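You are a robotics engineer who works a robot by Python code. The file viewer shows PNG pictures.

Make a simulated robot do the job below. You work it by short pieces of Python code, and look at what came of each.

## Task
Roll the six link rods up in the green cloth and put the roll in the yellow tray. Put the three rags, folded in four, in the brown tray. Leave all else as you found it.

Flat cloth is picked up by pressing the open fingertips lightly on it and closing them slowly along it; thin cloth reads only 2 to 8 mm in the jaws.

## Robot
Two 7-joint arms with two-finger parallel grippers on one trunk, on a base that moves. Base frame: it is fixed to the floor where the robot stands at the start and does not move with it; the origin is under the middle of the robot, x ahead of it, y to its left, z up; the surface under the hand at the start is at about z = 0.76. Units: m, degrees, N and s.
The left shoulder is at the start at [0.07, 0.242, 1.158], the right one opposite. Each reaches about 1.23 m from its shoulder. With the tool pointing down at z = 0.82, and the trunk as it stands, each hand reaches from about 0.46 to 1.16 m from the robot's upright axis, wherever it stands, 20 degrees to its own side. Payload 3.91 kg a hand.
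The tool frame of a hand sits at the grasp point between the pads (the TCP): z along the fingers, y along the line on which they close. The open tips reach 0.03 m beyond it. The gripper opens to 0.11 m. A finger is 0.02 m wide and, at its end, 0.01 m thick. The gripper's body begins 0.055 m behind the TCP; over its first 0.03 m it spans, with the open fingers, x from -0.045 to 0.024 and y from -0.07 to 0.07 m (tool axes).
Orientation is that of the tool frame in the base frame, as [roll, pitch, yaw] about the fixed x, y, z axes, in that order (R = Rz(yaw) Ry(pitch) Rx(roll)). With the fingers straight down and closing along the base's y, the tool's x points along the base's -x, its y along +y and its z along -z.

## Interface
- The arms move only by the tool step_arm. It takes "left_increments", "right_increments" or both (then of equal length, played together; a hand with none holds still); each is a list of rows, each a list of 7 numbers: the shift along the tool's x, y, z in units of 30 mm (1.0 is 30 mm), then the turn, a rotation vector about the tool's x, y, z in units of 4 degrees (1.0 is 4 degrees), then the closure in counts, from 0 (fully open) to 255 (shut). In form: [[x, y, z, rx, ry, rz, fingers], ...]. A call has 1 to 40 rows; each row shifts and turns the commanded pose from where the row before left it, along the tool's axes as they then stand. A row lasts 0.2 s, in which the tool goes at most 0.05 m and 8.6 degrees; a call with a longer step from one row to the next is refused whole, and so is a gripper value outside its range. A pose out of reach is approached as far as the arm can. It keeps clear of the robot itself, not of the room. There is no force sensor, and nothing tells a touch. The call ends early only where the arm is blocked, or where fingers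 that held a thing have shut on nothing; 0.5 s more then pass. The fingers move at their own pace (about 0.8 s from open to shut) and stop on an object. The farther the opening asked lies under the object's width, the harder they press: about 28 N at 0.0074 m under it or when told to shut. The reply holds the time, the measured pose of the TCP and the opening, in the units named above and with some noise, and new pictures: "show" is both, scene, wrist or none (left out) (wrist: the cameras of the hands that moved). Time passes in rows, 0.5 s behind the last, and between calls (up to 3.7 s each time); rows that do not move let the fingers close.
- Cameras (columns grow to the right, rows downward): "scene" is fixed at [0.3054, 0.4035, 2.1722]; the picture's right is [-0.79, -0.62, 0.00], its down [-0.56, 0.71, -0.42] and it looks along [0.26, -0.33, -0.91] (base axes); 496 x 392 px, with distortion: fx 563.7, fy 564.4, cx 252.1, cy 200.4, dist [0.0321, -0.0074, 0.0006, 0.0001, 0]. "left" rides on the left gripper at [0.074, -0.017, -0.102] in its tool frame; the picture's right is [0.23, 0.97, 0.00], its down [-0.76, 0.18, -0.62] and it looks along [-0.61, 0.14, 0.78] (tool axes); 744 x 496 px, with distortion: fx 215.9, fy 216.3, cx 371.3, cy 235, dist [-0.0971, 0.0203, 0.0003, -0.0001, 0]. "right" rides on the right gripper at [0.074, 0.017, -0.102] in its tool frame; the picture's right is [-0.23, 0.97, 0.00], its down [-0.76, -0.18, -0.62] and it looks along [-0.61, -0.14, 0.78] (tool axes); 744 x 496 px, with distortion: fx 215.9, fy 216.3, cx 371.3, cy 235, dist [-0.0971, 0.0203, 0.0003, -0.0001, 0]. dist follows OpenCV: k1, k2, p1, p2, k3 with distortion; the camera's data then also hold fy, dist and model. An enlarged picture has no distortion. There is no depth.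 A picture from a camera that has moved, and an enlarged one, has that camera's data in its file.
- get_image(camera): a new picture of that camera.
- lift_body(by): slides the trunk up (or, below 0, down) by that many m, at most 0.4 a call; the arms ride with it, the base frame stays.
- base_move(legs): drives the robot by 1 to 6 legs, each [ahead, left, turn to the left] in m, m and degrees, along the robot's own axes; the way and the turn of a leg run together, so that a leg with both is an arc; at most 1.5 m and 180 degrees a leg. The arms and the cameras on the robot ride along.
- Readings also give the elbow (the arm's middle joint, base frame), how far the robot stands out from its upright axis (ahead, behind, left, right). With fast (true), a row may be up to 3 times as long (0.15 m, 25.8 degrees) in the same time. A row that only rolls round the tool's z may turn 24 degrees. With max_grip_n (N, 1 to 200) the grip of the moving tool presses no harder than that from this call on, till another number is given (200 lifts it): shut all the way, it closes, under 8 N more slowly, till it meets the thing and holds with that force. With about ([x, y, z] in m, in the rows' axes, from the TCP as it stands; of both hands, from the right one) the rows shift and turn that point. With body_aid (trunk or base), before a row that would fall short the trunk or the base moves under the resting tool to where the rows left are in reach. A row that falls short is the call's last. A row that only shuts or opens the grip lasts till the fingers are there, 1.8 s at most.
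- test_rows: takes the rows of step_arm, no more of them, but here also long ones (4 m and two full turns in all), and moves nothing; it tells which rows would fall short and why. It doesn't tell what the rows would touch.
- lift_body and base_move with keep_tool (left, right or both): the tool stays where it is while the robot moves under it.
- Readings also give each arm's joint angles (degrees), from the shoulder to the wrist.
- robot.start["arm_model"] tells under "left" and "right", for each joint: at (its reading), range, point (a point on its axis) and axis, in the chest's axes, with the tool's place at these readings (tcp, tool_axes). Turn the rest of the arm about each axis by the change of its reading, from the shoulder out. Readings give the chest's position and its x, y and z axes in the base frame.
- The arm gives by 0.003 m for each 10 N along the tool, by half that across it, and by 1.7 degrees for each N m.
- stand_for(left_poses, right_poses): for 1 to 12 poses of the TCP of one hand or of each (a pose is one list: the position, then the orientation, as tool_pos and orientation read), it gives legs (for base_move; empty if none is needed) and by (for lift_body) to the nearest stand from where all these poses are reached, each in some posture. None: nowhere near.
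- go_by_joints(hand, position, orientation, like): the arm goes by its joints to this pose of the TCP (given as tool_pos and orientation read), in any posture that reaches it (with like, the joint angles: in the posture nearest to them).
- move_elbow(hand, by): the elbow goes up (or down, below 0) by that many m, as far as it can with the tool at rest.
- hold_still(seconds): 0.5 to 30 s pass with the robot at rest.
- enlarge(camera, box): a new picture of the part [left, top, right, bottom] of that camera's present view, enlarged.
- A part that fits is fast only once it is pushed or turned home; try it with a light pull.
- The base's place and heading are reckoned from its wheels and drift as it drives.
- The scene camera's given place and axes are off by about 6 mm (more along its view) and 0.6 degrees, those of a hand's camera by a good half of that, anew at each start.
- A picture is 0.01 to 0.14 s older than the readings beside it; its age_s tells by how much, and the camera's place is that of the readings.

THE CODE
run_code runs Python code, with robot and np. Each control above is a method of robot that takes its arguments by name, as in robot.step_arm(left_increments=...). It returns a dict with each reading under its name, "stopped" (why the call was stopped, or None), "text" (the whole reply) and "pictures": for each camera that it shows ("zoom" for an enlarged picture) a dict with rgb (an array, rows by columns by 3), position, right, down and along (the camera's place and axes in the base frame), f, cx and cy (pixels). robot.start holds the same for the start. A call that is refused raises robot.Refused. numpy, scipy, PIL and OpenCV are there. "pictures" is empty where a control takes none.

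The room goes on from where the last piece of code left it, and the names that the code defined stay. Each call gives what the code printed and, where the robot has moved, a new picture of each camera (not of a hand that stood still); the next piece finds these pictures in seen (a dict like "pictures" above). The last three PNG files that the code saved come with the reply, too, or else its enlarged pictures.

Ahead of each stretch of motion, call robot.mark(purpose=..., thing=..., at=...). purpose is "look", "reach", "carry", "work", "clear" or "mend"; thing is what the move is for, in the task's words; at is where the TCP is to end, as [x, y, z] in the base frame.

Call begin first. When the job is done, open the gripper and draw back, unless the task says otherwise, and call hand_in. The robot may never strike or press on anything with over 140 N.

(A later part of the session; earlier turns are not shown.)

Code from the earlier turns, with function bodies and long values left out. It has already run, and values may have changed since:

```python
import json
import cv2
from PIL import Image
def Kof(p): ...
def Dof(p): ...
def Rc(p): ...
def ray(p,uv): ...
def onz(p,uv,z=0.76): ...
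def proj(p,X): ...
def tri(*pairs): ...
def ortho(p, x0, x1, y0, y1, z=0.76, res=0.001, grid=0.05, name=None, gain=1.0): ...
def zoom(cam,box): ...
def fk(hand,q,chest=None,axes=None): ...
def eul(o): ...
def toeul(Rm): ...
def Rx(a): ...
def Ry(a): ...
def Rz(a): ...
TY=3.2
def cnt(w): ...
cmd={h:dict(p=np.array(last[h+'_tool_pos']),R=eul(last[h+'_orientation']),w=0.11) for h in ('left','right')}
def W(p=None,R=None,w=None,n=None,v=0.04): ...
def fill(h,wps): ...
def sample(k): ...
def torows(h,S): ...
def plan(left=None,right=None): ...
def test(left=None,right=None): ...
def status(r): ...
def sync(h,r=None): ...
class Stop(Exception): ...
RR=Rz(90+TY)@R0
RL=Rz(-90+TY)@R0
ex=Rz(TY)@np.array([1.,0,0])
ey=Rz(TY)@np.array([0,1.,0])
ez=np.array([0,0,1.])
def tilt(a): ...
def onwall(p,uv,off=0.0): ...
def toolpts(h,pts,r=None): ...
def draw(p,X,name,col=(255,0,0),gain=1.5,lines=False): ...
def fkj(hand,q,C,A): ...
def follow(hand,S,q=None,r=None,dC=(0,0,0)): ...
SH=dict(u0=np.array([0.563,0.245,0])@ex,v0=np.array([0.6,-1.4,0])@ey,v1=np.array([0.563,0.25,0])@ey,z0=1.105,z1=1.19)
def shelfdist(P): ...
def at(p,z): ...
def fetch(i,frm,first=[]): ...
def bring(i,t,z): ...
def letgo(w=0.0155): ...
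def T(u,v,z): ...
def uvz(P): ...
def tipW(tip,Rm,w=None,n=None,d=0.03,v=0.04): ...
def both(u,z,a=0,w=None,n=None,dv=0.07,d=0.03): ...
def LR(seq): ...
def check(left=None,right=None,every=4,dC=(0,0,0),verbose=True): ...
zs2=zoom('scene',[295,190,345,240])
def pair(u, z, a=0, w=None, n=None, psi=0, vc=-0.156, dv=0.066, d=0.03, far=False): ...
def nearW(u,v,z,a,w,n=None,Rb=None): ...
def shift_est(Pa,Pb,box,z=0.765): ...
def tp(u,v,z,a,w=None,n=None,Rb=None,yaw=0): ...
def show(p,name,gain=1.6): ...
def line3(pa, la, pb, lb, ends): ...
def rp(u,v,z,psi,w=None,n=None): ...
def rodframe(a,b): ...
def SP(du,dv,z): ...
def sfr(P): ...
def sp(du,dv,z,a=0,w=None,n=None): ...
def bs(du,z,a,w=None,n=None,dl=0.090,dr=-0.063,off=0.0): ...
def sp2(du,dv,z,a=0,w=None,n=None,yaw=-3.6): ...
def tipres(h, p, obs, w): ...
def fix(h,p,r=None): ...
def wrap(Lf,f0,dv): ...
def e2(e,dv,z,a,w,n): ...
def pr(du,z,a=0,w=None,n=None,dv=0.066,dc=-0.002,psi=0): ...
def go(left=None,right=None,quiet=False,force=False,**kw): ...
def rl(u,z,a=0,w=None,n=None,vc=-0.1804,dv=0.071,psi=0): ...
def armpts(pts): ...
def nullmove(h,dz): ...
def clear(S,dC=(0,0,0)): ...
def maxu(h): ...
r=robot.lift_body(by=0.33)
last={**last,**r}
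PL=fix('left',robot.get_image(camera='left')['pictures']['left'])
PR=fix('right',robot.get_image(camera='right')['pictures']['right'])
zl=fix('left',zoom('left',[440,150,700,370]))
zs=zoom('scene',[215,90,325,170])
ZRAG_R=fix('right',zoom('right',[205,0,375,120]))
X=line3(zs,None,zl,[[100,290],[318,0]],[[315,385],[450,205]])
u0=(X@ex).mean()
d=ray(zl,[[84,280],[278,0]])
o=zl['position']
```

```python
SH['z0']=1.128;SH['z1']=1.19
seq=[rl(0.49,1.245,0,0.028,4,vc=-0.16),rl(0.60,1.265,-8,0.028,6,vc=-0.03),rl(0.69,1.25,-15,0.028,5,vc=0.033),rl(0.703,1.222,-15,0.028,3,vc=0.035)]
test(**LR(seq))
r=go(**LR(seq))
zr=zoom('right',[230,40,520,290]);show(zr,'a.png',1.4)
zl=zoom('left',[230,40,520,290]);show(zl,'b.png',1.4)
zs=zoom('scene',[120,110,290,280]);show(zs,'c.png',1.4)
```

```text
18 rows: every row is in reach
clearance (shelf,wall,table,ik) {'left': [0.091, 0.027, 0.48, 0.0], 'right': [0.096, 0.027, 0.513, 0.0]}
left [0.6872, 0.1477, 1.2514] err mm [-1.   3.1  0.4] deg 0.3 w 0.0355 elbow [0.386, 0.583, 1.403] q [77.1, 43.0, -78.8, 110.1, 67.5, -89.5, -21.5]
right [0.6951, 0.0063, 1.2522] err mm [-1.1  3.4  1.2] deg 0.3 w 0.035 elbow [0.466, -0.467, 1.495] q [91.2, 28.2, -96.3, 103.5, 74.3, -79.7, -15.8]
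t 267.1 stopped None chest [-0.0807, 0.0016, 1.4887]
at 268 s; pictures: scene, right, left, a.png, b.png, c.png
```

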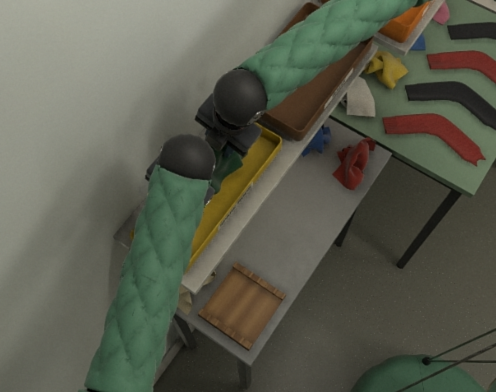

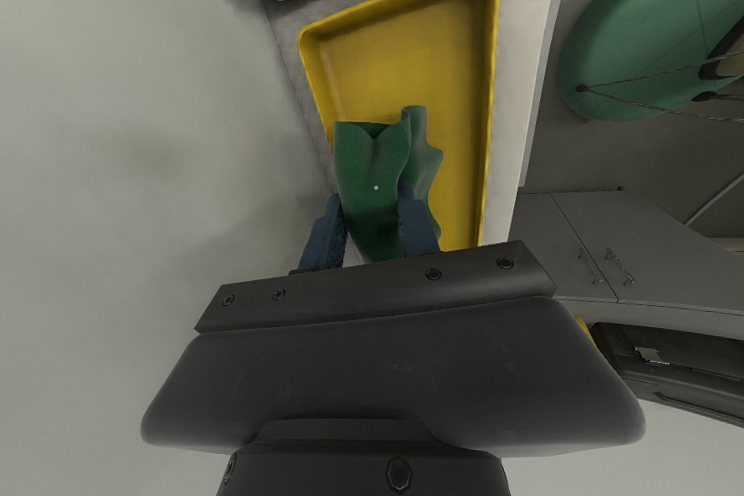

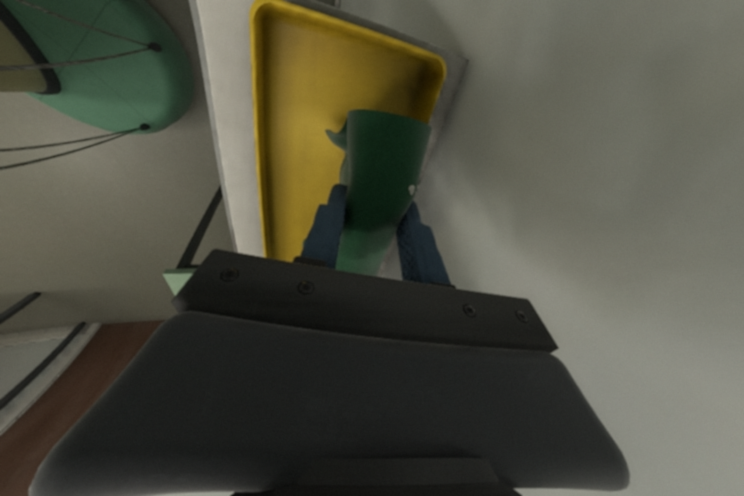

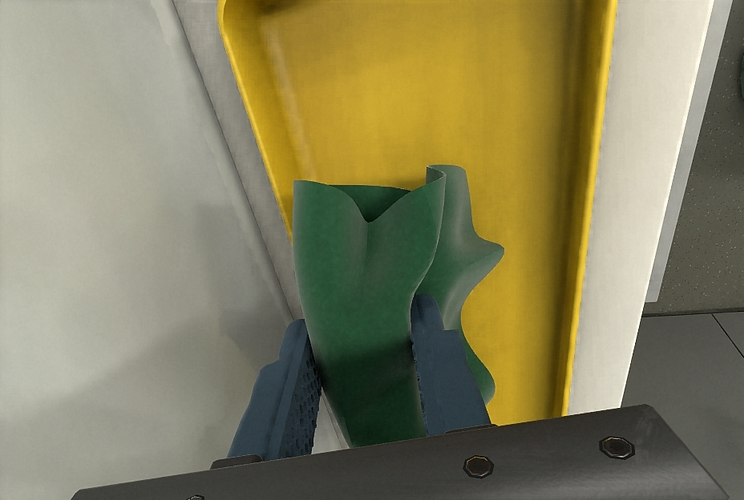

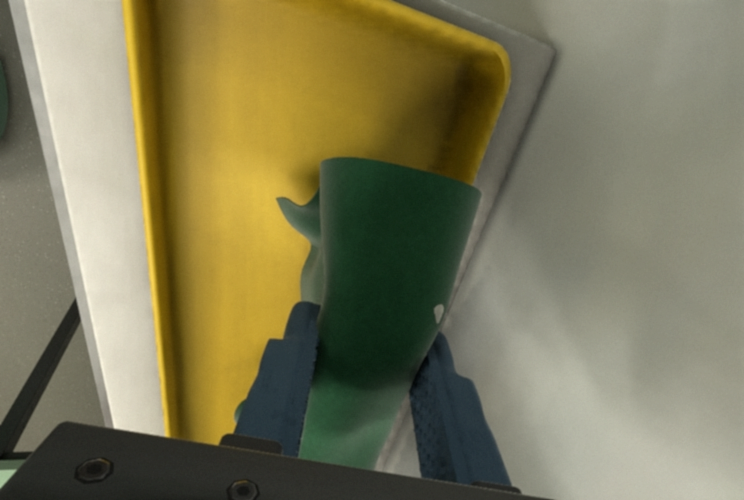

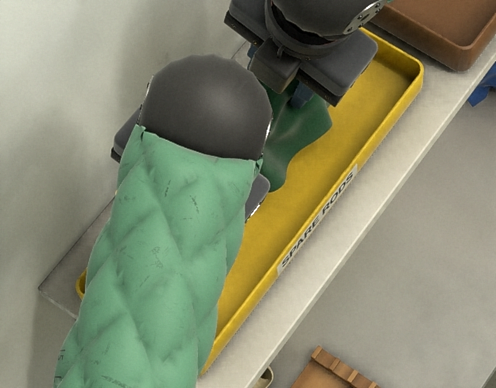

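```python
zr=fix('right',zr);zl=fix('left',zl)
X,e=tri((zr,[503,248]),(zs,[332,124]));print('tail bulge',uvz(X),e)
X,e=tri((zr,[494,392]),(zs,[283,181]));print('tail mid',uvz(X),e)
X,e=tri((zr,[494,392]),(zl,[237,413]));print('tail mid2',uvz(X),e)
print('tray R',uvz(onz(zr,[[608,20],[568,400],[222,20],[285,235]],1.18)));print('tray L',uvz(onz(zl,[[128,10],[166,430],[508,70],[482,180]],1.18)))
print('near tip',uvz(toolpts('right',[[0,0.0175,0.03]])))
```

```text
tail bulge [ 0.6508 -0.041   1.1769] [0.0001, 0.0001]
tail mid [0.6538 0.0306 1.1827] [0.0024, 0.0024]
tail mid2 [0.6571 0.0321 1.1822] [0.0009, 0.0009]
tray R [[ 0.6214 -0.104   1.18  ]
 [ 0.6208  0.0398  1.18  ]
 [ 0.7403 -0.1341  1.18  ]
 [ 0.7447 -0.0616  1.18  ]]
tray L [[0.6248 0.1842 1.18  ]
 [0.6222 0.0177 1.18  ]
 [0.7466 0.1988 1.18  ]
 [0.7526 0.1636 1.18  ]]
near tip [[ 0.6853 -0.0326  1.2187]]
at 268 s; pictures: none, as the robot has not moved
```

```python
def rn(u,z,a,n,w=0.028,g=0.035,vc=0.035):
    j=np.array([np.cos(np.radians(a)),-np.sin(np.radians(a))])
    return rl(u+j[0]*g/2,z+j[1]*g/2,a,w,n,vc=vc)
sync('left');sync('right')
seq=[rn(0.703,1.214,-36,4),rn(0.699,1.19,-36,3),rn(0.664,1.181,-30,4)]
r=go(**LR(seq))
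zr=zoom('right',[230,40,520,290]);show(zr,'a.png',1.4)
zl=zoom('left',[230,40,520,290]);show(zl,'b.png',1.4)
```

```text
clearance (shelf,wall,table,ik) {'left': [0.036, 0.033, 0.466, 0.0], 'right': [0.036, 0.033, 0.466, 0.0]}
left [0.6567, 0.1429, 1.2158] err mm [-0.5 -0.   0.1] deg 0.5 w 0.0355 elbow [0.364, 0.603, 1.381] q [73.8, 45.8, -82.8, 119.2, 48.0, -84.0, -12.9]
right [0.6645, 0.0008, 1.216] err mm [-0.6 -0.3  0.3] deg 0.5 w 0.035 elbow [0.455, -0.489, 1.478] q [89.4, 30.8, -100.8, 112.9, 54.1, -75.4, -4.0]
t 274.0 stopped None chest [-0.0823, 0.0014, 1.4885]
at 274 s; pictures: scene, right, left, a.png, b.png
```

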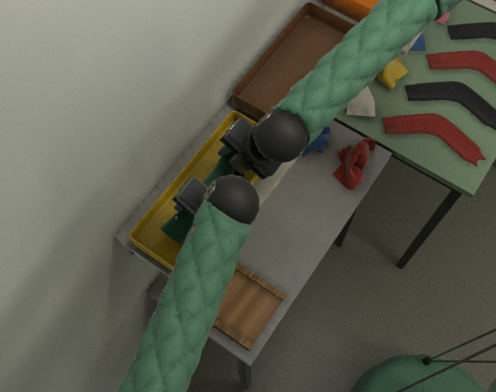

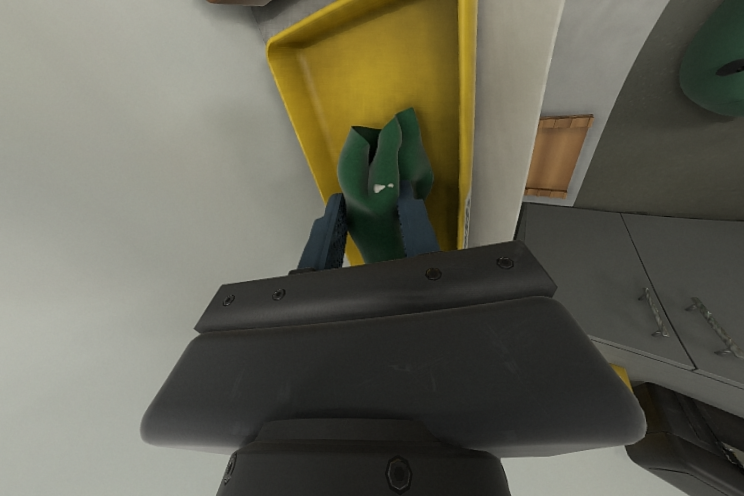

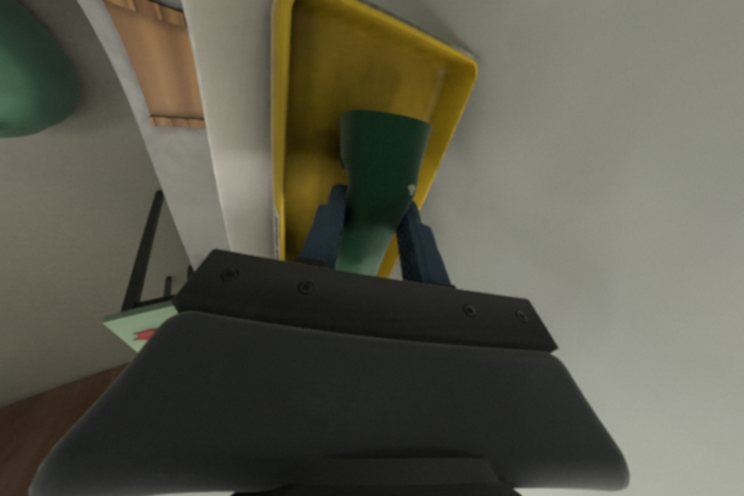

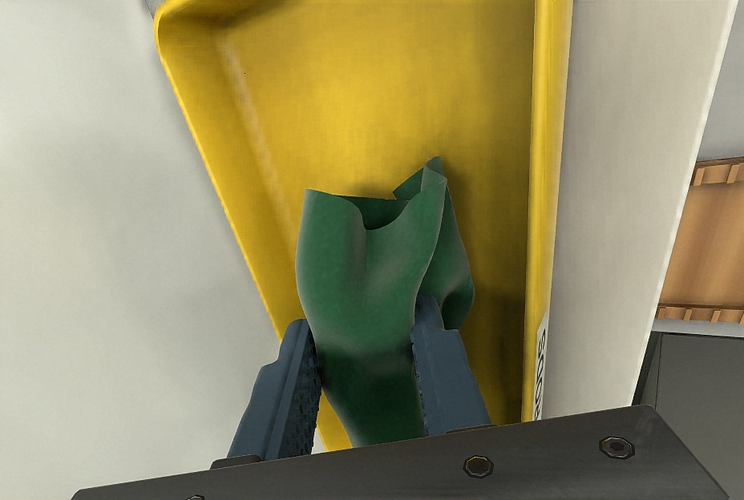

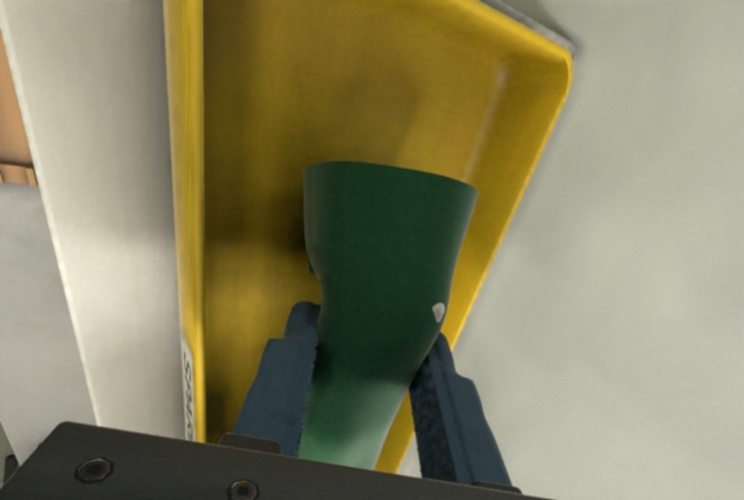

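```python
seq=[rn(0.648,1.175,-14,3),rn(0.646,1.166,-3,3),rn(0.648,1.1595,0,2)]
r=go(**LR(seq))
zr=zoom('right',[230,40,520,290]);show(zr,'a.png',1.4)
zl=zoom('left',[230,40,520,290]);show(zl,'b.png',1.4)
```

```text
clearance (shelf,wall,table,ik) {'left': [0.05, 0.04, 0.474, 0.0], 'right': [0.05, 0.04, 0.474, 0.0]}
left [0.6589, 0.1433, 1.1895] err mm [0.4 0.3 0. ] deg 0.2 w 0.035 elbow [0.389, 0.572, 1.376] q [74.0, 41.6, -80.3, 106.2, 77.6, -92.1, -23.5]
right [0.6665, 0.0007, 1.1895] err mm [ 0.  -0.5  0. ] deg 0.1 w 0.035 elbow [0.468, -0.461, 1.461] q [87.4, 27.4, -97.4, 99.7, 85.7, -81.7, -20.6]
t 280.5 stopped None chest [-0.0806, 0.0015, 1.4877]
at 281 s; pictures: scene, right, left, a.png, b.png
```

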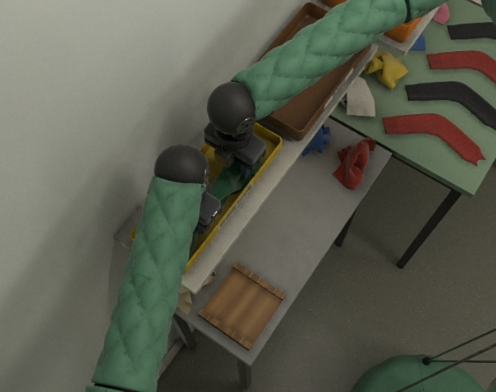

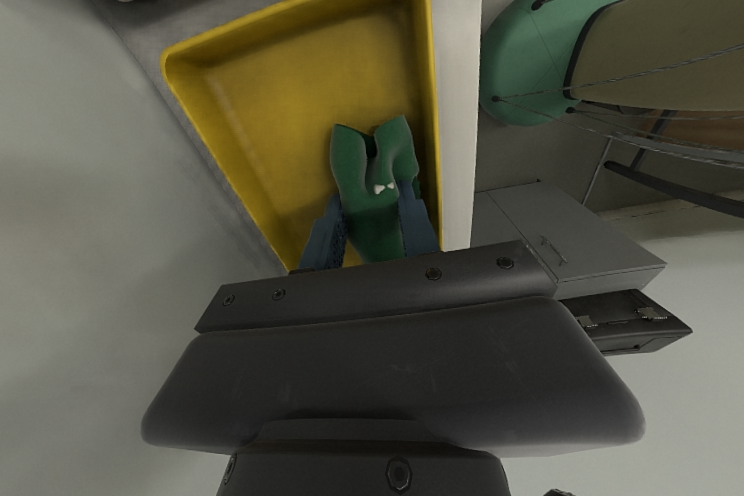

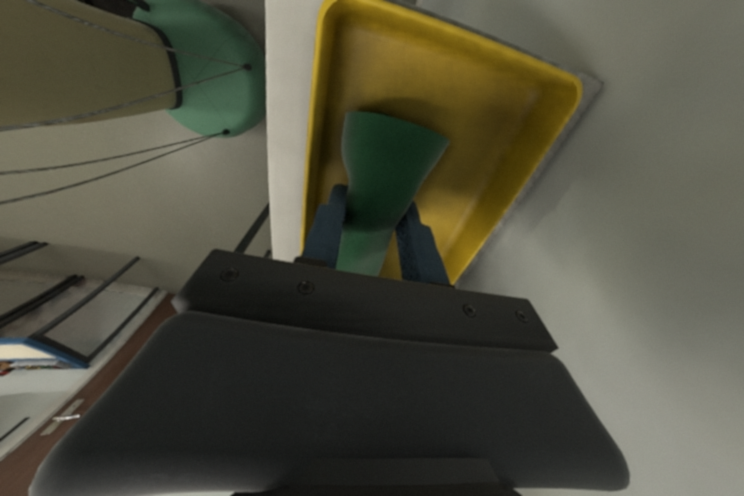

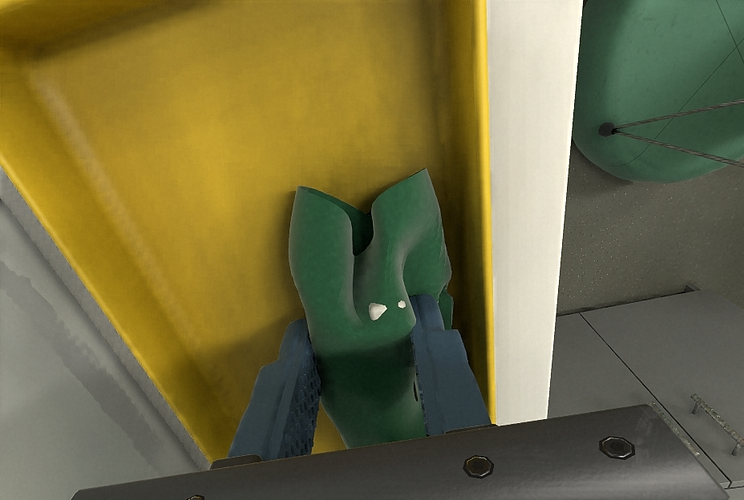

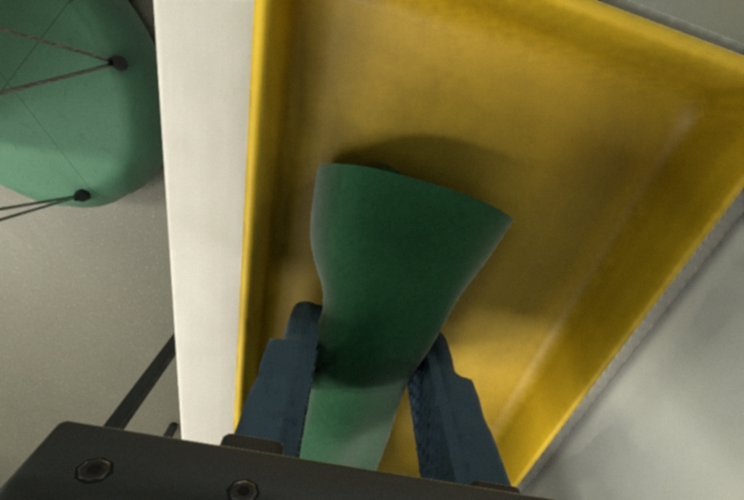

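```python
r=go(**LR([rn(0.649,1.1555,0,2)]))
robot.mark(purpose='clear',thing='roll',at=T(0.67,-0.036,1.26).tolist())
cmd['left']['w']=cmd['right']['w']=0.032
r=go(**LR([rl(0.669,1.157,0,0.05,5,vc=0.035),rl(0.671,1.158,0,0.056,2,vc=0.035),rl(0.671,1.215,0,0.058,5,vc=0.035),rl(0.64,1.25,-5,0.06,3,vc=0.035,dv=0.08)]))
zr=zoom('right',[200,40,520,290]);show(zr,'a.png',1.4)
zl=zoom('left',[230,40,550,290]);show(zl,'b.png',1.4)
```

```text
clearance (shelf,wall,table,ik) {'left': [0.05, 0.039, 0.48, 0.0], 'right': [0.05, 0.039, 0.48, 0.0]}
left [0.6597, 0.1433, 1.1862] err mm [0.2 0.3 0.7] deg 0.2 w 0.035 elbow [0.389, 0.572, 1.374] q [73.8, 41.5, -80.4, 106.0, 77.3, -91.9, -23.5]
right [0.6678, 0.0006, 1.1867] err mm [ 0.3 -0.7  1.2] deg 0.1 w 0.035 elbow [0.468, -0.46, 1.459] q [87.2, 27.3, -97.4, 99.4, 85.5, -81.6, -21.0]
t 285.2 stopped None chest [-0.0812, 0.0014, 1.4878]
clearance (shelf,wall,table,ik) {'left': [0.051, 0.035, 0.481, 0.0], 'right': [0.051, 0.035, 0.481, 0.0]}
left [0.6279, 0.1486, 1.2806] err mm [-2.1 -1.8  0.7] deg 0.4 w 0.0592 elbow [0.38, 0.594, 1.417] q [78.9, 44.4, -77.7, 114.0, 79.0, -95.6, -18.7]
right [0.6366, -0.012, 1.2812] err mm [-2.3 -2.6  1.3] deg 0.6 w 0.0592 elbow [0.454, -0.491, 1.512] q [93.1, 31.0, -94.9, 107.9, 86.1, -84.3, -16.7]
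t 290.1 stopped None chest [-0.082, 0.0013, 1.488]
at 290 s; pictures: scene, right, left, a.png, b.png
```

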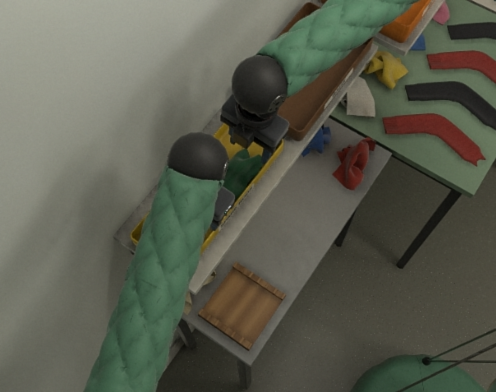

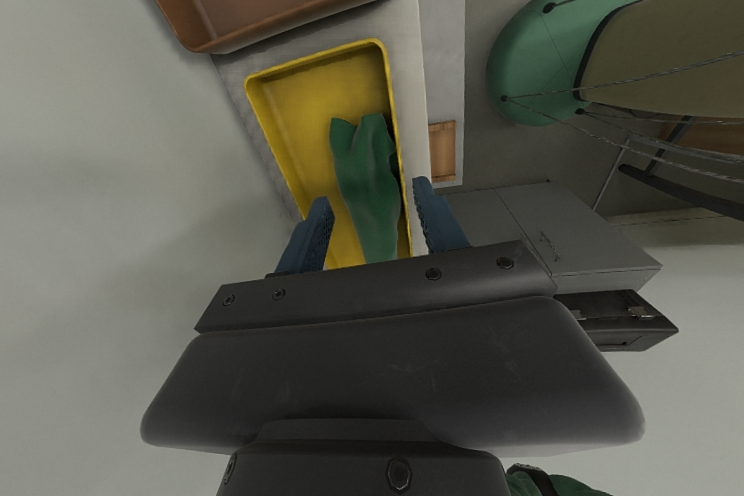

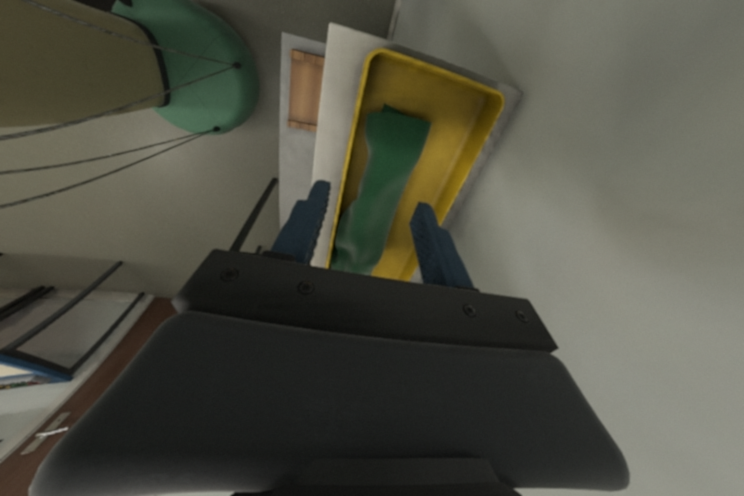

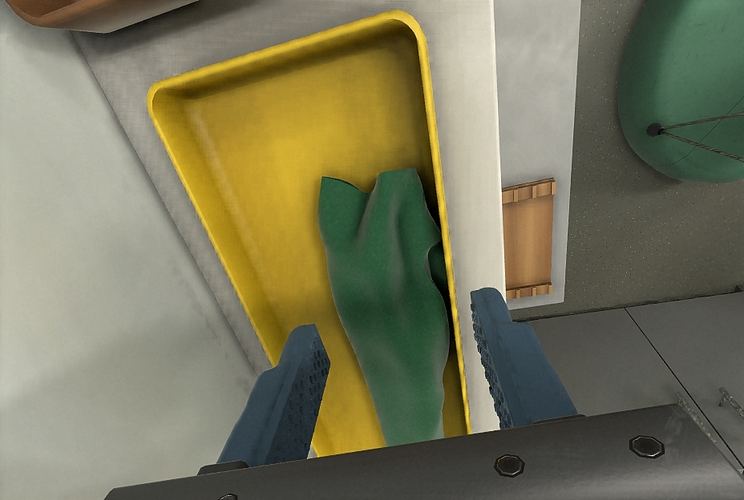

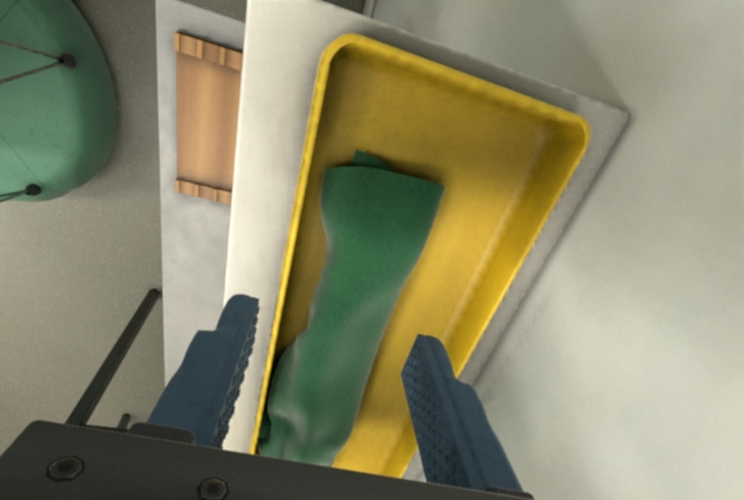

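```python
import os
fs=sorted(os.listdir('.'));print(len(fs),fs[:12],fs[-8:])
im=Image.open([f for f in fs if 'right' in f][0]);print(im.info)
zs=zoom('scene',[325,130,385,196]);show(zs,'a.png',1.9)
zs2=zoom('scene',[295,115,345,165]);show(zs2,'b.png',2.2)
print(uvz(onz(ZRAG_R,[[500,337],[478,230],[600,343],[234,66],[350,378],[148,372]],0.762)))
```

```text
10 ['.link', '.mark', '.new', '.shown', 'a.png', 'b.png', 'c.png', 'now.json', 'pics', 'printed.txt'] ['.new', '.shown', 'a.png', 'b.png', 'c.png', 'now.json', 'pics', 'printed.txt']
Traceback (most recent call last):
  File "code97", line 3, in <module>
    im=Image.open([f for f in fs if 'right' in f][0]);print(im.info)
                  ~~~~~~~~~~~~~~~~~~~~~~~~~~~~~~~^^^
IndexError: list index out of range
at 290 s; pictures: none, as the robot has not moved
```

```python
fs=sorted(os.listdir('pics'));print(len(fs),[f for f in fs if 'right' in f][-22:])
im=Image.open('pics/'+[f for f in fs if 'right' in f][-1]);print(im.info)
zs=zoom('scene',[325,130,385,196]);show(zs,'a.png',1.9)
zs2=zoom('scene',[295,115,345,165]);show(zs2,'b.png',2.2)
print(uvz(onz(ZRAG_R,[[500,337],[478,230],[600,343],[234,66],[350,378],[148,372]],0.762)))
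```

```text
770 ['324_right.json', '324_right.png', '328_right.json', '328_right.png', '331_right.json', '331_right.png', '336_right.json', '336_right.png', '340_right.json', '340_right.png', '345_right.json', '345_right.png', '346_right.json', '346_right.png', '356_right.json', '356_right.png', '360_right.json', '360_right.png', '364_right.json', '364_right.png', '369_right.json', '369_right.png']
{}
[[ 0.5548 -0.3409  0.762 ]
 [ 0.5487 -0.3863  0.762 ]
 [ 0.4996 -0.3249  0.762 ]
 [ 0.6403 -0.4688  0.762 ]
 [ 0.6485 -0.3436  0.762 ]
 [ 0.7626 -0.3738  0.762 ]]
at 290 s; pictures: a.png, b.png
```

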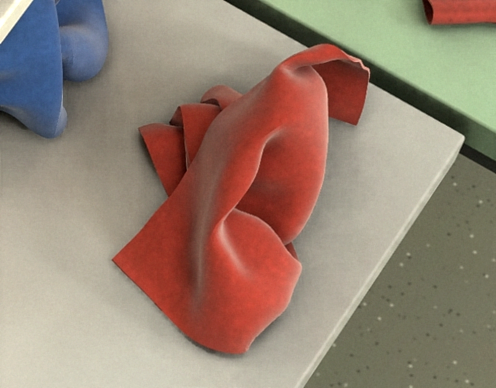

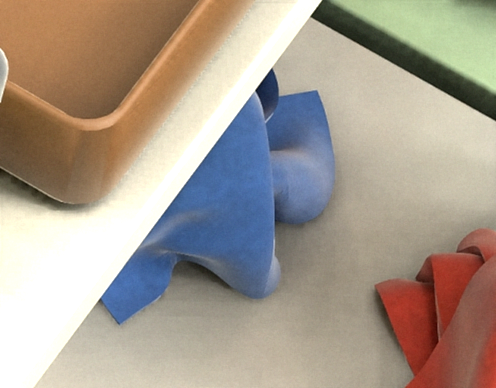

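```python
def load(n):
    f=[x for x in os.listdir('pics') if x.startswith('%03d_'%n) and x.endswith('.json')][0]
    d=json.load(open('pics/'+f));p={k:(np.array(v) if isinstance(v,list) else v) for k,v in d.items()}
    p['rgb']=np.array(Image.open('pics/'+f[:-5]+'.png').convert('RGB'));p['name']=f[:-5];return p
p=load(369);print({k:(v if k!='rgb' else v.shape) for k,v in p.items()})
def look(p,X,span=0.2,size=360,gain=1.5):
    # virtual pinhole picture aimed at X, up = +z (or +x)
    o=np.array(p['position']);a=np.array(X)-o;D=np.linalg.norm(a);a/=D
    up=ez if abs(a[2])<0.85 else ex
    r=np.cross(a,up);r/=np.linalg.norm(r);dn=np.cross(a,r);f=size*D/span
    g=(np.arange(size)-size/2)/f;U,V=np.meshgrid(g,g)
    c=(a+U[...,None]*r+V[...,None]*dn).reshape(-1,3)@Rc(p)
    xn=c[:,0]/c[:,2];yn=c[:,1]/c[:,2];k=Dof(p);r2=xn*xn+yn*yn;ff=1+k[0]*r2+k[1]*r2*r2
    u=(xn*ff+2*k[2]*xn*yn+k[3]*(r2+2*xn*xn))*p['f']+p['cx'];v=(yn*ff+k[2]*(r2+2*yn*yn)+2*k[3]*xn*yn)*p.get('fy',p['f'])+p['cy'];u[(c[:,2]<0.01)|(r2>6)]=-9
    im=cv2.remap(np.ascontiguousarray(p['rgb']),u.reshape(size,size).astype(np.float32),v.reshape(size,size).astype(np.float32),cv2.INTER_CUBIC)
    return dict(position=o,right=r,down=dn,along=a,f=f,cx=size/2,cy=size/2,rgb=np.clip(im*gain,0,255).astype(np.uint8))
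def sheet(views,name,cols=3):
    ims=[v['rgb'].copy() for v in views]
    for i,m in enumerate(ims):
        cv2.putText(m,str(i),(4,16),0,0.6,(255,255,0),2)
        for t in range(0,m.shape[0],50):
            cv2.line(m,(t,m.shape[0]-6),(t,m.shape[0]),(255,255,255),1);cv2.line(m,(0,t),(6,t),(255,255,255),1)
    while len(ims)%cols: ims.append(np.zeros_like(ims[0]))
    Image.fromarray(np.vstack([np.hstack(ims[i:i+cols]) for i in range(0,len(ims),cols)])).save(name)
ns=sorted(int(f[:3]) for f in os.listdir('pics') if f.endswith('right.json'))
Xr=T(0.53,-0.41,0.785);cand=[]
for n in ns:
    p=load(n);uv=proj(p,Xr)[0];c=(Xr-p['position'])@Rc(p)
    if c[2]>0.03 and 40<uv[0]<700 and 40<uv[1]<260 and np.hypot(c[0],c[1])/c[2]<2: cand.append((n,uvz(p['position']).round(2).tolist()))
print(cand)
```

```text
{'position': array([0.3054, 0.4035, 2.1722]), 'right': array([-0.7862, -0.618 ,  0.    ]), 'down': array([-0.5618,  0.7147, -0.4166]), 'along': array([ 0.2574, -0.3275, -0.9091]), 'f': 563.7, 'cx': 252.1, 'cy': 200.4, 'fy': 564.4, 'dist': array([ 0.0321, -0.0074,  0.0006,  0.0001,  0.    ]), 'model': 'radial', 'age_s': 0.074, 'rgb': (392, 496, 3), 'name': '369_scene'}
[(1, [0.46, -0.09, 1.04]), (16, [0.46, -0.09, 1.04]), (20, [0.33, 0.39, 2.17]), (26, [0.33, 0.39, 2.17]), (53, [0.33, 0.39, 2.17]), (66, [0.33, 0.39, 2.17]), (98, [0.33, 0.39, 2.17]), (103, [0.33, 0.39, 2.17]), (124, [0.33, 0.39, 2.17]), (134, [0.33, 0.39, 2.17]), (159, [0.33, 0.39, 2.17]), (185, [0.33, 0.39, 2.17]), (193, [0.33, 0.39, 2.17]), (250, [0.33, 0.39, 2.17]), (265, [0.33, 0.39, 2.17]), (270, [0.33, 0.39, 2.17]), (274, [0.33, 0.39, 2.17]), (278, [0.44, -0.26, 0.94]), (282, [0.33, 0.39, 2.17]), (294, [0.59, -0.23, 0.95]), (296, [0.58, -0.27, 0.95]), (299, [0.33, 0.39, 2.17]), (306, [0.33, 0.39, 2.17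]), (313, [0.33, 0.39, 2.17]), (324, [0.42, -0.27, 0.93]), (346, [0.33, 0.39, 2.17]), (356, [0.65, 0.18, 1.35]), (369, [0.33, 0.39, 2.17])]
at 290 s; pictures: none, as the robot has not moved
```

```python
def load(name):
    d=json.load(open('pics/'+name+'.json'));p={k:(np.array(v) if isinstance(v,list) else v) for k,v in d.items()}
    p['rgb']=np.array(Image.open('pics/'+name+'.png').convert('RGB'));p['name']=name;return p
def cands(X,cam):
    out=[]
    for f in sorted(os.listdir('pics')):
        if f.endswith(cam+'.json'):
            p=load(f[:-5]);uv=proj(p,X)[0];c=(X-p['position'])@Rc(p)
            if c[2]>0.03 and 30<uv[0]<710 and 20<uv[1]<300 and np.hypot(c[0],c[1])/c[2]<2: out.append((f[:-5],uvz(p['position']).round(2).tolist()))
    return out
print(cands(Xr,'right'))
```

```text
[('000_right', [0.46, -0.09, 1.04]), ('001_right', [0.46, -0.09, 1.04]), ('016_right', [0.46, -0.09, 1.04]), ('127_right', [0.42, -0.25, 0.9]), ('130_right', [0.43, -0.26, 0.9]), ('217_right', [0.36, -0.36, 0.9]), ('278_right', [0.44, -0.26, 0.94]), ('282_right', [0.44, -0.26, 0.94]), ('289_right', [0.41, -0.24, 0.89]), ('294_right', [0.59, -0.23, 0.95]), ('296_right', [0.58, -0.27, 0.95]), ('299_right', [0.58, -0.27, 0.95]), ('318_right', [0.43, -0.26, 0.87]), ('324_right', [0.42, -0.27, 0.93]), ('345_right', [0.45, -0.33, 1.29]), ('346_right', [0.45, -0.33, 1.29])]
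at 290 s; pictures: none, as the robot has not moved
```

```python
V=[look(load(n),Xr,0.24,400,1.7) for n in ('001_right','278_right','294_right','318_right','324_right')]+[look(zs,Xr,0.24,400,1.9)]
sheet(V,'a.png')
```

```text
at 290 s; pictures: a.png
```

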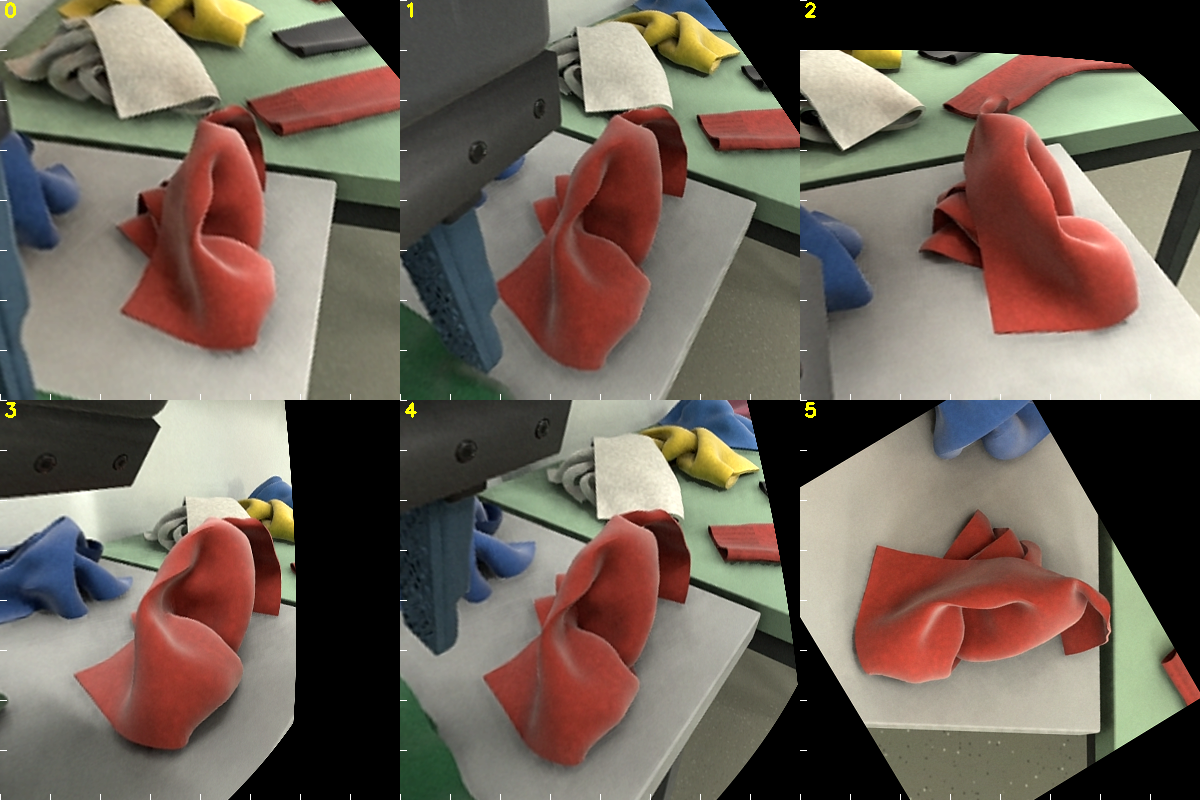

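```python
def tv(V,d):
    X,e=tri(*[(V[i],uv) for i,uv in d.items()]);return X,np.round(np.array(e)*1000,1).tolist()
for n,d in (('A',{0:[122,311],1:[99,286],2:[193,332],3:[75,275],4:[85,277],5:[77,145]}),('B',{1:[284,196],3:[279,215],4:[285,203],5:[265,255]}),('C',{0:[118,227],2:[120,250],5:[177,111]})):
    X,e=tv(V,d);print(n,uvz(X),e)
print('edge1',uvz(line3(V[2],None,V[3],[[75,275],[135,235]],[[193,332],[188,290],[184,255]])))
print('edge2',uvz(line3(V[5],None,V[3],[[75,275],[112,328]],[[77,145],[68,180],[58,215]])))
print('edge2',uvz(line3(V[2],None,V[3],[[75,275],[112,328]],[[193,332],[240,331],[280,330]])))
```

```text
A [ 0.5585 -0.3407  0.7591] [3.3, 4.2, 1.8, 2.5, 0.8, 3.1]
B [ 0.5012 -0.4727  0.7563] [3.2, 1.9, 0.5, 1.6]
C [ 0.584  -0.4086  0.758 ] [2.8, 3.1, 3.7]
edge1 [[ 0.5576 -0.3398  0.7627]
 [ 0.5533 -0.3615  0.7678]
 [ 0.5491 -0.3817  0.7726]]
edge2 [[ 0.562  -0.3417  0.7562]
 [ 0.5393 -0.3318  0.764 ]
 [ 0.5177 -0.3243  0.7662]]
edge2 [[ 0.5587 -0.3364  0.7683]
 [ 0.5369 -0.3296  0.7684]
 [ 0.5185 -0.3236  0.7688]]
at 290 s; pictures: none, as the robot has not moved
```

```python
def roll(b): return Rz(TY)@Rx(b)@Rz(-TY)
def info(left=None,right=None,every=5):
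    S=plan(left,right);res=clear(S)
    for h,s in S.items():
        o=follow(h,s);print(h,'rows',len(s),'clear',np.round(res[h][:4],3).tolist())
        for i in sorted(set(list(range(0,len(o),every))+[len(o)-1])):
            q,el,wr,e=o[i];print('  ',i,uvz(s[i][0]).round(3),'el',uvz(el).round(2),'wr',uvz(wr).round(2),'q',q.round(0),'e %.3f'%e)
sync('left');sync('right')
RA=Rz(-23)@RR;PA=T(0.532,-0.3355,0)
R1=[tipW(T(0.50,-0.13,1.24),RR,0.05,6),tipW(T(0.45,-0.25,1.10),Rz(-8)@RR,0.045,6),tipW(T(0.46,-0.31,0.90),Rz(-18)@RR,0.04,6),tipW(at(PA-ex*0.005,0.81),RA,0.038,5)]
L1=[tipW(T(0.48,0.10,1.24),roll(-10)@RL,0.05,6),tipW(T(0.41,0.07,1.13),roll(-35)@RL,0.05,6),tipW(T(0.38,0.03,1.0),roll(-62)@RL,0.05,6),tipW(T(0.37,0.0,0.95),roll(-85)@RL,0.05,5)]
info(left=L1,right=R1);test(left=L1,right=R1)
```

```text
left rows 23 clear [0.091, 0.107, 0.282, 0.0]
   0 [0.603 0.113 1.28 ] el [0.41 0.58 1.41] wr [0.59 0.12 1.47] q [ 78.  46. -77. 117.  80. -94. -17.] e 0.000
   5 [0.48  0.105 1.27 ] el [0.37 0.62 1.39] wr [0.48 0.14 1.46] q [ 73.  51. -75. 131.  85. -88.  -9.] e 0.000
   10 [0.418 0.091 1.177] el [0.28 0.67 1.33] wr [0.42 0.19 1.34] q [ 57.  59. -75. 137.  76. -63. -13.] e 0.000
   15 [0.387 0.067 1.055] el [0.22 0.68 1.27] wr [0.39 0.22 1.17] q [ 41.  60. -78. 130.  77. -32. -32.] e 0.000
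   20 [0.373 0.041 0.972] el [0.15 0.65 1.16] wr [0.37 0.22 1.02] q [ 19.  53. -66. 117. 124. -25. -92.] e 0.000
   22 [0.37  0.03  0.953] el [0.1  0.62 1.11] wr [0.37 0.22 0.97] q [  10.   48.  -56.  112.  135.  -32. -106.] e 0.000
right rows 23 clear [0.046, 0.104, 0.135, 0.0]
   0 [ 0.606 -0.059  1.281] el [ 0.42 -0.53  1.51] wr [ 0.59 -0.06  1.47] q [ 93.  33. -95. 111.  87. -85. -16.] e 0.000
   5 [ 0.5  -0.13  1.27] el [ 0.36 -0.61  1.5 ] wr [ 0.5  -0.13  1.46] q [ 92.  43. -96. 125.  89. -85. -12.] e 0.000
   10 [ 0.453 -0.234  1.159] el [ 0.27 -0.69  1.45] wr [ 0.45 -0.23  1.35] q [  85.   56. -102.  130.   77.  -79.  -11.] e 0.000
   15 [ 0.454 -0.295  0.99 ] el [ 0.24 -0.7   1.39] wr [ 0.45 -0.29  1.18] q [  74.   58. -109.  121.   64.  -68.   -9.] e 0.000
   20 [ 0.492 -0.327  0.869] el [ 0.26 -0.67  1.33] wr [ 0.49 -0.33  1.06] q [  66.   53. -110.  106.   62.  -58.   -9.] e 0.000
   22 [ 0.527 -0.336  0.84 ] el [ 0.27 -0.65  1.32] wr [ 0.53 -0.34  1.03] q [  65.   50. -109.   99.   64.  -56.  -11.] e 0.000
23 rows: every row is in reach
at 290 s; pictures: scene
```

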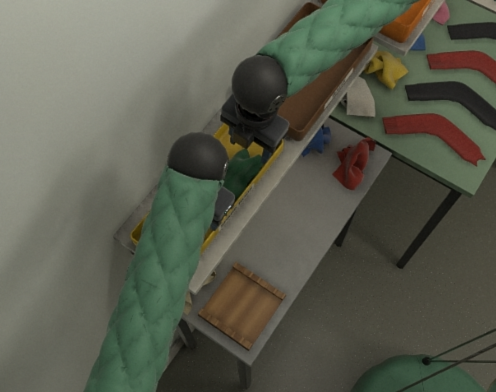

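```python
robot.mark(purpose='reach',thing='red rag',at=at(PA,0.79).tolist())
r=go(left=L1,right=R1)
zr=fix('right',zoom('right',[230,60,500,290]));show(zr,'a.png',1.6)
ortho(zr,0.48,0.62,-0.38,-0.26,z=0.762,res=0.0003,gain=1.6,grid=0.02,name='b.png')
zs=zoom('scene',[120,110,290,280]);show(zs,'c.png',1.4)
```

```text
clearance (shelf,wall,table,ik) {'left': [0.091, 0.107, 0.282, 0.0], 'right': [0.046, 0.104, 0.135, 0.0]}
left [0.37, 0.0513, 0.9514] err mm [ 2.2  0.8 -1.2] deg 0.4 w 0.0502 elbow [0.056, 0.62, 1.108] q [9.0, 47.4, -54.9, 112.4, 133.9, -33.2, -105.6]
right [0.5461, -0.3058, 0.8388] err mm [ 1.2 -0.2 -1.2] deg 0.1 w 0.0382 elbow [0.302, -0.64, 1.322] q [65.2, 50.6, -109.1, 99.6, 63.9, -56.3, -10.6]
t 295.8 stopped None chest [-0.0867, -0.0007, 1.4876]
at 296 s; pictures: scene, right, left, a.png, b.png, c.png
```

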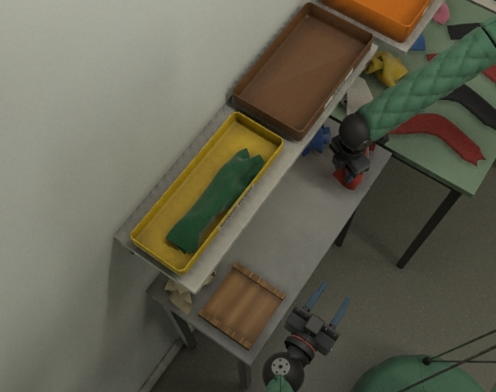

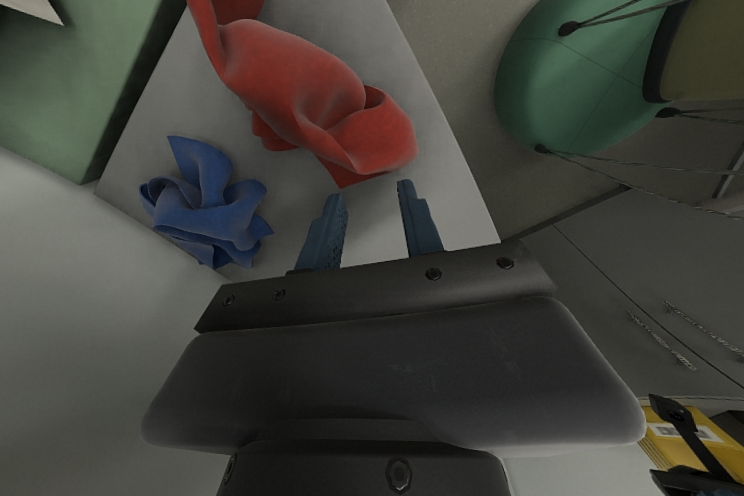

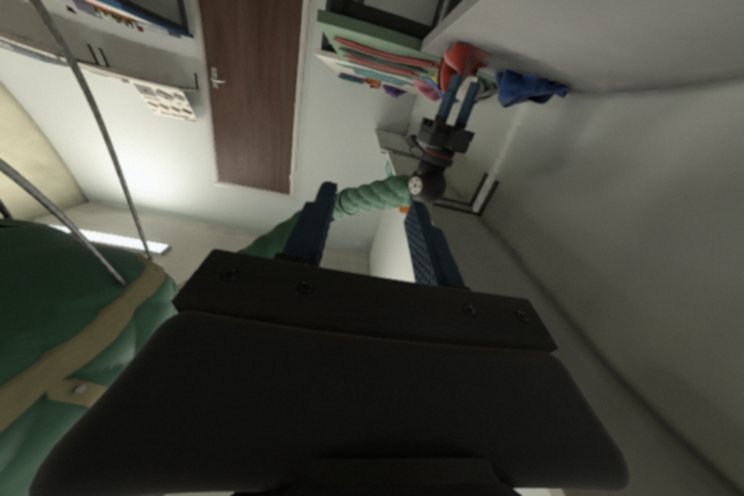

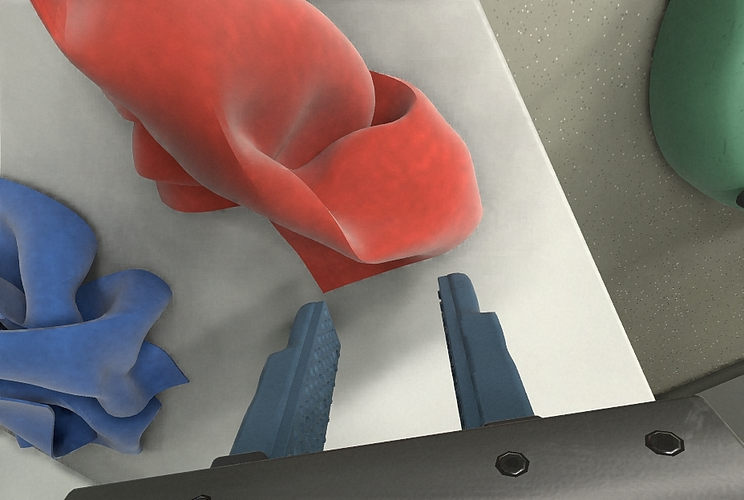

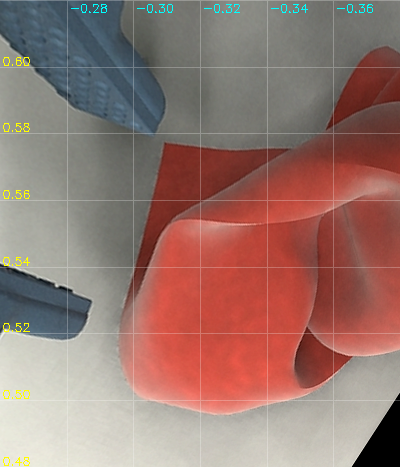

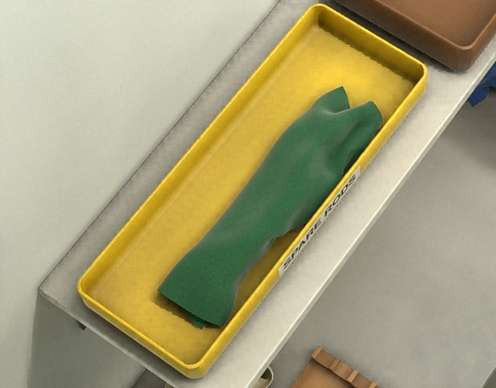

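```python
RA=Rz(-16)@RR;PA=T(0.531,-0.339,0);G=0.038
sync('right');sync('left')
r=go(right=[tipW(at(PA+ey*0.003,0.772),RA,G,3),tipW(at(PA,0.7602),RA,G,3)],max_grip_n=25)
zr=zoom('right',[280,110,470,270]);show(zr,'a.png',1.6)
try: r=go(right=[tipW(at(PA,0.7602),RA,0.0,9),W(n=1)])
except Stop as s: print(s);cmd['right']['w']=0
zr=zoom('right',[280,110,470,270]);show(zr,'b.png',1.6)
```

```text
clearance (shelf,wall,table,ik) {'right': [0.066, 0.165, 0.085, 0.0]}
left [0.3695, 0.0517, 0.9515] err mm [-0.5  0.4  0.1] deg 0.1 w 0.0502 elbow [0.056, 0.619, 1.109] q [8.9, 47.4, -54.9, 112.3, 133.9, -33.2, -105.7]
right [0.5492, -0.3072, 0.792] err mm [0.1 1.6 1.8] deg 0.2 w 0.0382 elbow [0.313, -0.621, 1.302] q [63.2, 47.7, -110.7, 94.2, 63.6, -52.7, -18.2]
t 297.3 stopped None chest [-0.0872, -0.0001, 1.4885]
clearance (shelf,wall,table,ik) {'right': [0.075, 0.165, 0.085, 0.0]}
left [0.3697, 0.0515, 0.9516] err mm [-0.3  0.2  0.2] deg 0.0 w 0.0502 elbow [0.056, 0.619, 1.109] q [8.9, 47.4, -54.9, 112.3, 133.9, -33.2, -105.6]
right [0.549, -0.3078, 0.792] err mm [-0.1  1.   1.8] deg 0.2 w 0.0024 elbow [0.312, -0.621, 1.302] q [63.1, 47.8, -110.7, 94.3, 63.4, -52.7, -18.1]
t 300.7 stopped None chest [-0.0871, -0.0004, 1.4885]
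at 301 s; pictures: scene, right, a.png, b.png
```

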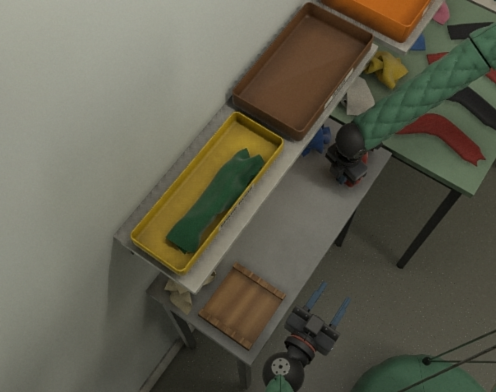

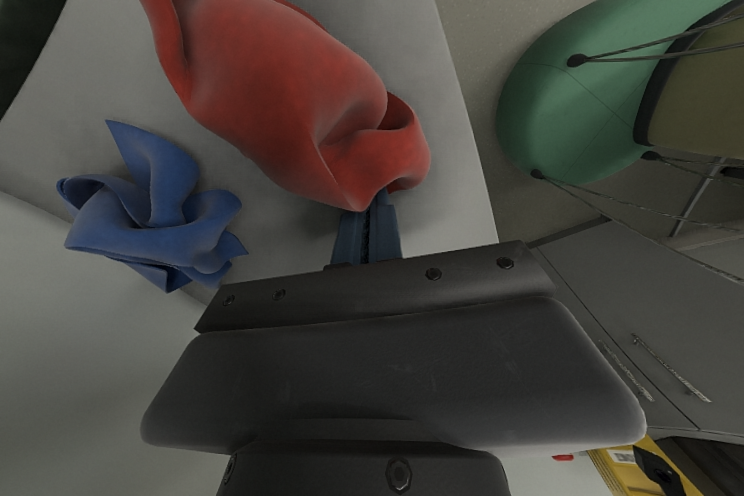

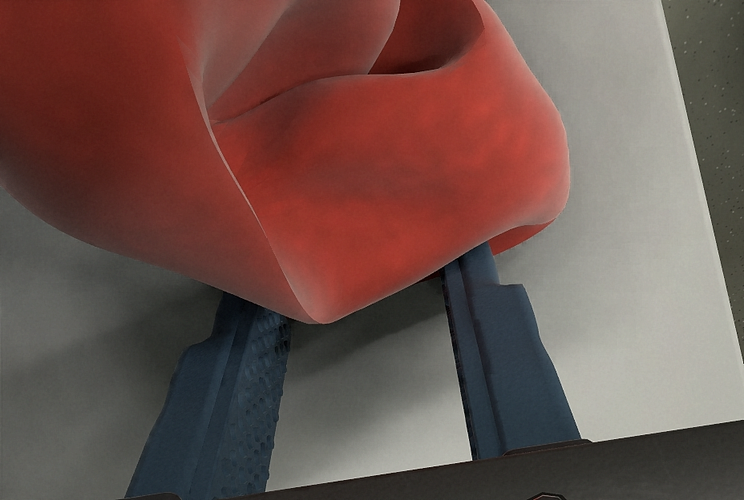

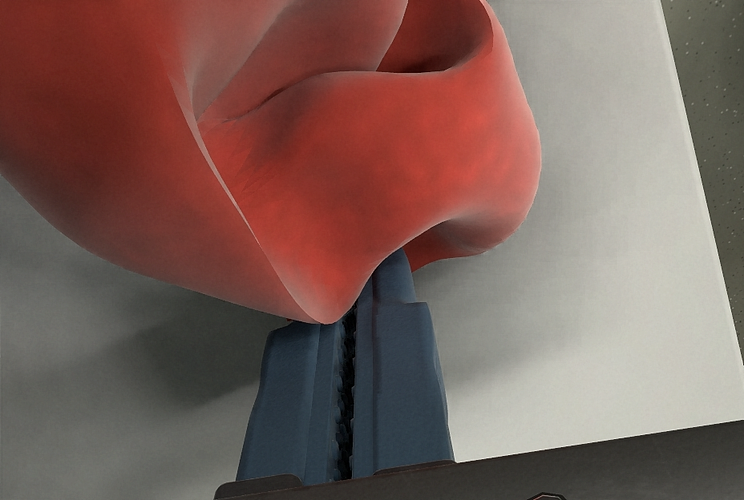

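```python
robot.mark(purpose='work',thing='red rag',at=T(0.38,-0.27,1.18).tolist())
wp=[tipW(T(0.522,-0.332,0.80),RA,0,3),tipW(T(0.48,-0.32,0.95),RA,0,6),tipW(T(0.44,-0.30,1.10),Rz(-8)@RR,0,6),tipW(T(0.39,-0.27,1.15),RR,0,5),W(n=3)]
r=go(right=wp)
def views(X,span=0.36,size=480,gain=(1.8,2.2,1.6),cams=('scene','left','right')):
    out=[]
    for c,g in zip(('scene','left','right'),gain):
        if c not in cams: continue
        p=robot.get_image(camera=c)['pictures'][c];H,Wd=p['rgb'].shape[:2]
        a=np.array(X)-p['position'];D=np.linalg.norm(a);a/=D;up=ez if abs(a[2])<0.85 else ex;rr=np.cross(a,up);rr/=np.linalg.norm(rr);dn=np.cross(a,rr)
        Q=np.array([X+span/2*(s*rr+t*dn) for s in (-1,0,1) for t in (-1,0,1)]);cc=(Q-p['position'])@Rc(p);Q=Q[(cc[:,2]>0.01)&(np.hypot(cc[:,0],cc[:,1])<2.3*cc[:,2])]
        if len(Q)>=4:
            uv=proj(p,Q);b=[max(0,uv[:,0].min()),max(0,uv[:,1].min()),min(Wd,uv[:,0].max()),min(H,uv[:,1].max())]
            if b[2]-b[0]>20 and b[3]-b[1]>20 and (b[2]-b[0])<0.7*Wd: p=zoom(c,b)
        if c!='scene': p=fix(c,p)
        out.append(look(p,X,span,size,g))
    return out
V=views(T(0.39,-0.27,1.0),0.40,520);sheet(V,'a.png')
```

```text
clearance (shelf,wall,table,ik) {'right': [0.023, 0.167, 0.096, 0.0]}
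left [0.3698, 0.051, 0.9516] err mm [-0.2 -0.3  0.2] deg 0.1 w 0.0502 elbow [0.057, 0.619, 1.108] q [9.0, 47.4, -54.9, 112.3, 133.9, -33.2, -105.5]
right [0.4044, -0.2473, 1.1794] err mm [-0.1  0.5 -0.6] deg 0.3 w 0.0022 elbow [0.24, -0.713, 1.463] q [86.5, 63.9, -103.0, 138.7, 76.1, -80.6, -17.0]
t 305.4 stopped None chest [-0.0878, -0.0011, 1.4873]
at 306 s; pictures: scene, right, a.png
```

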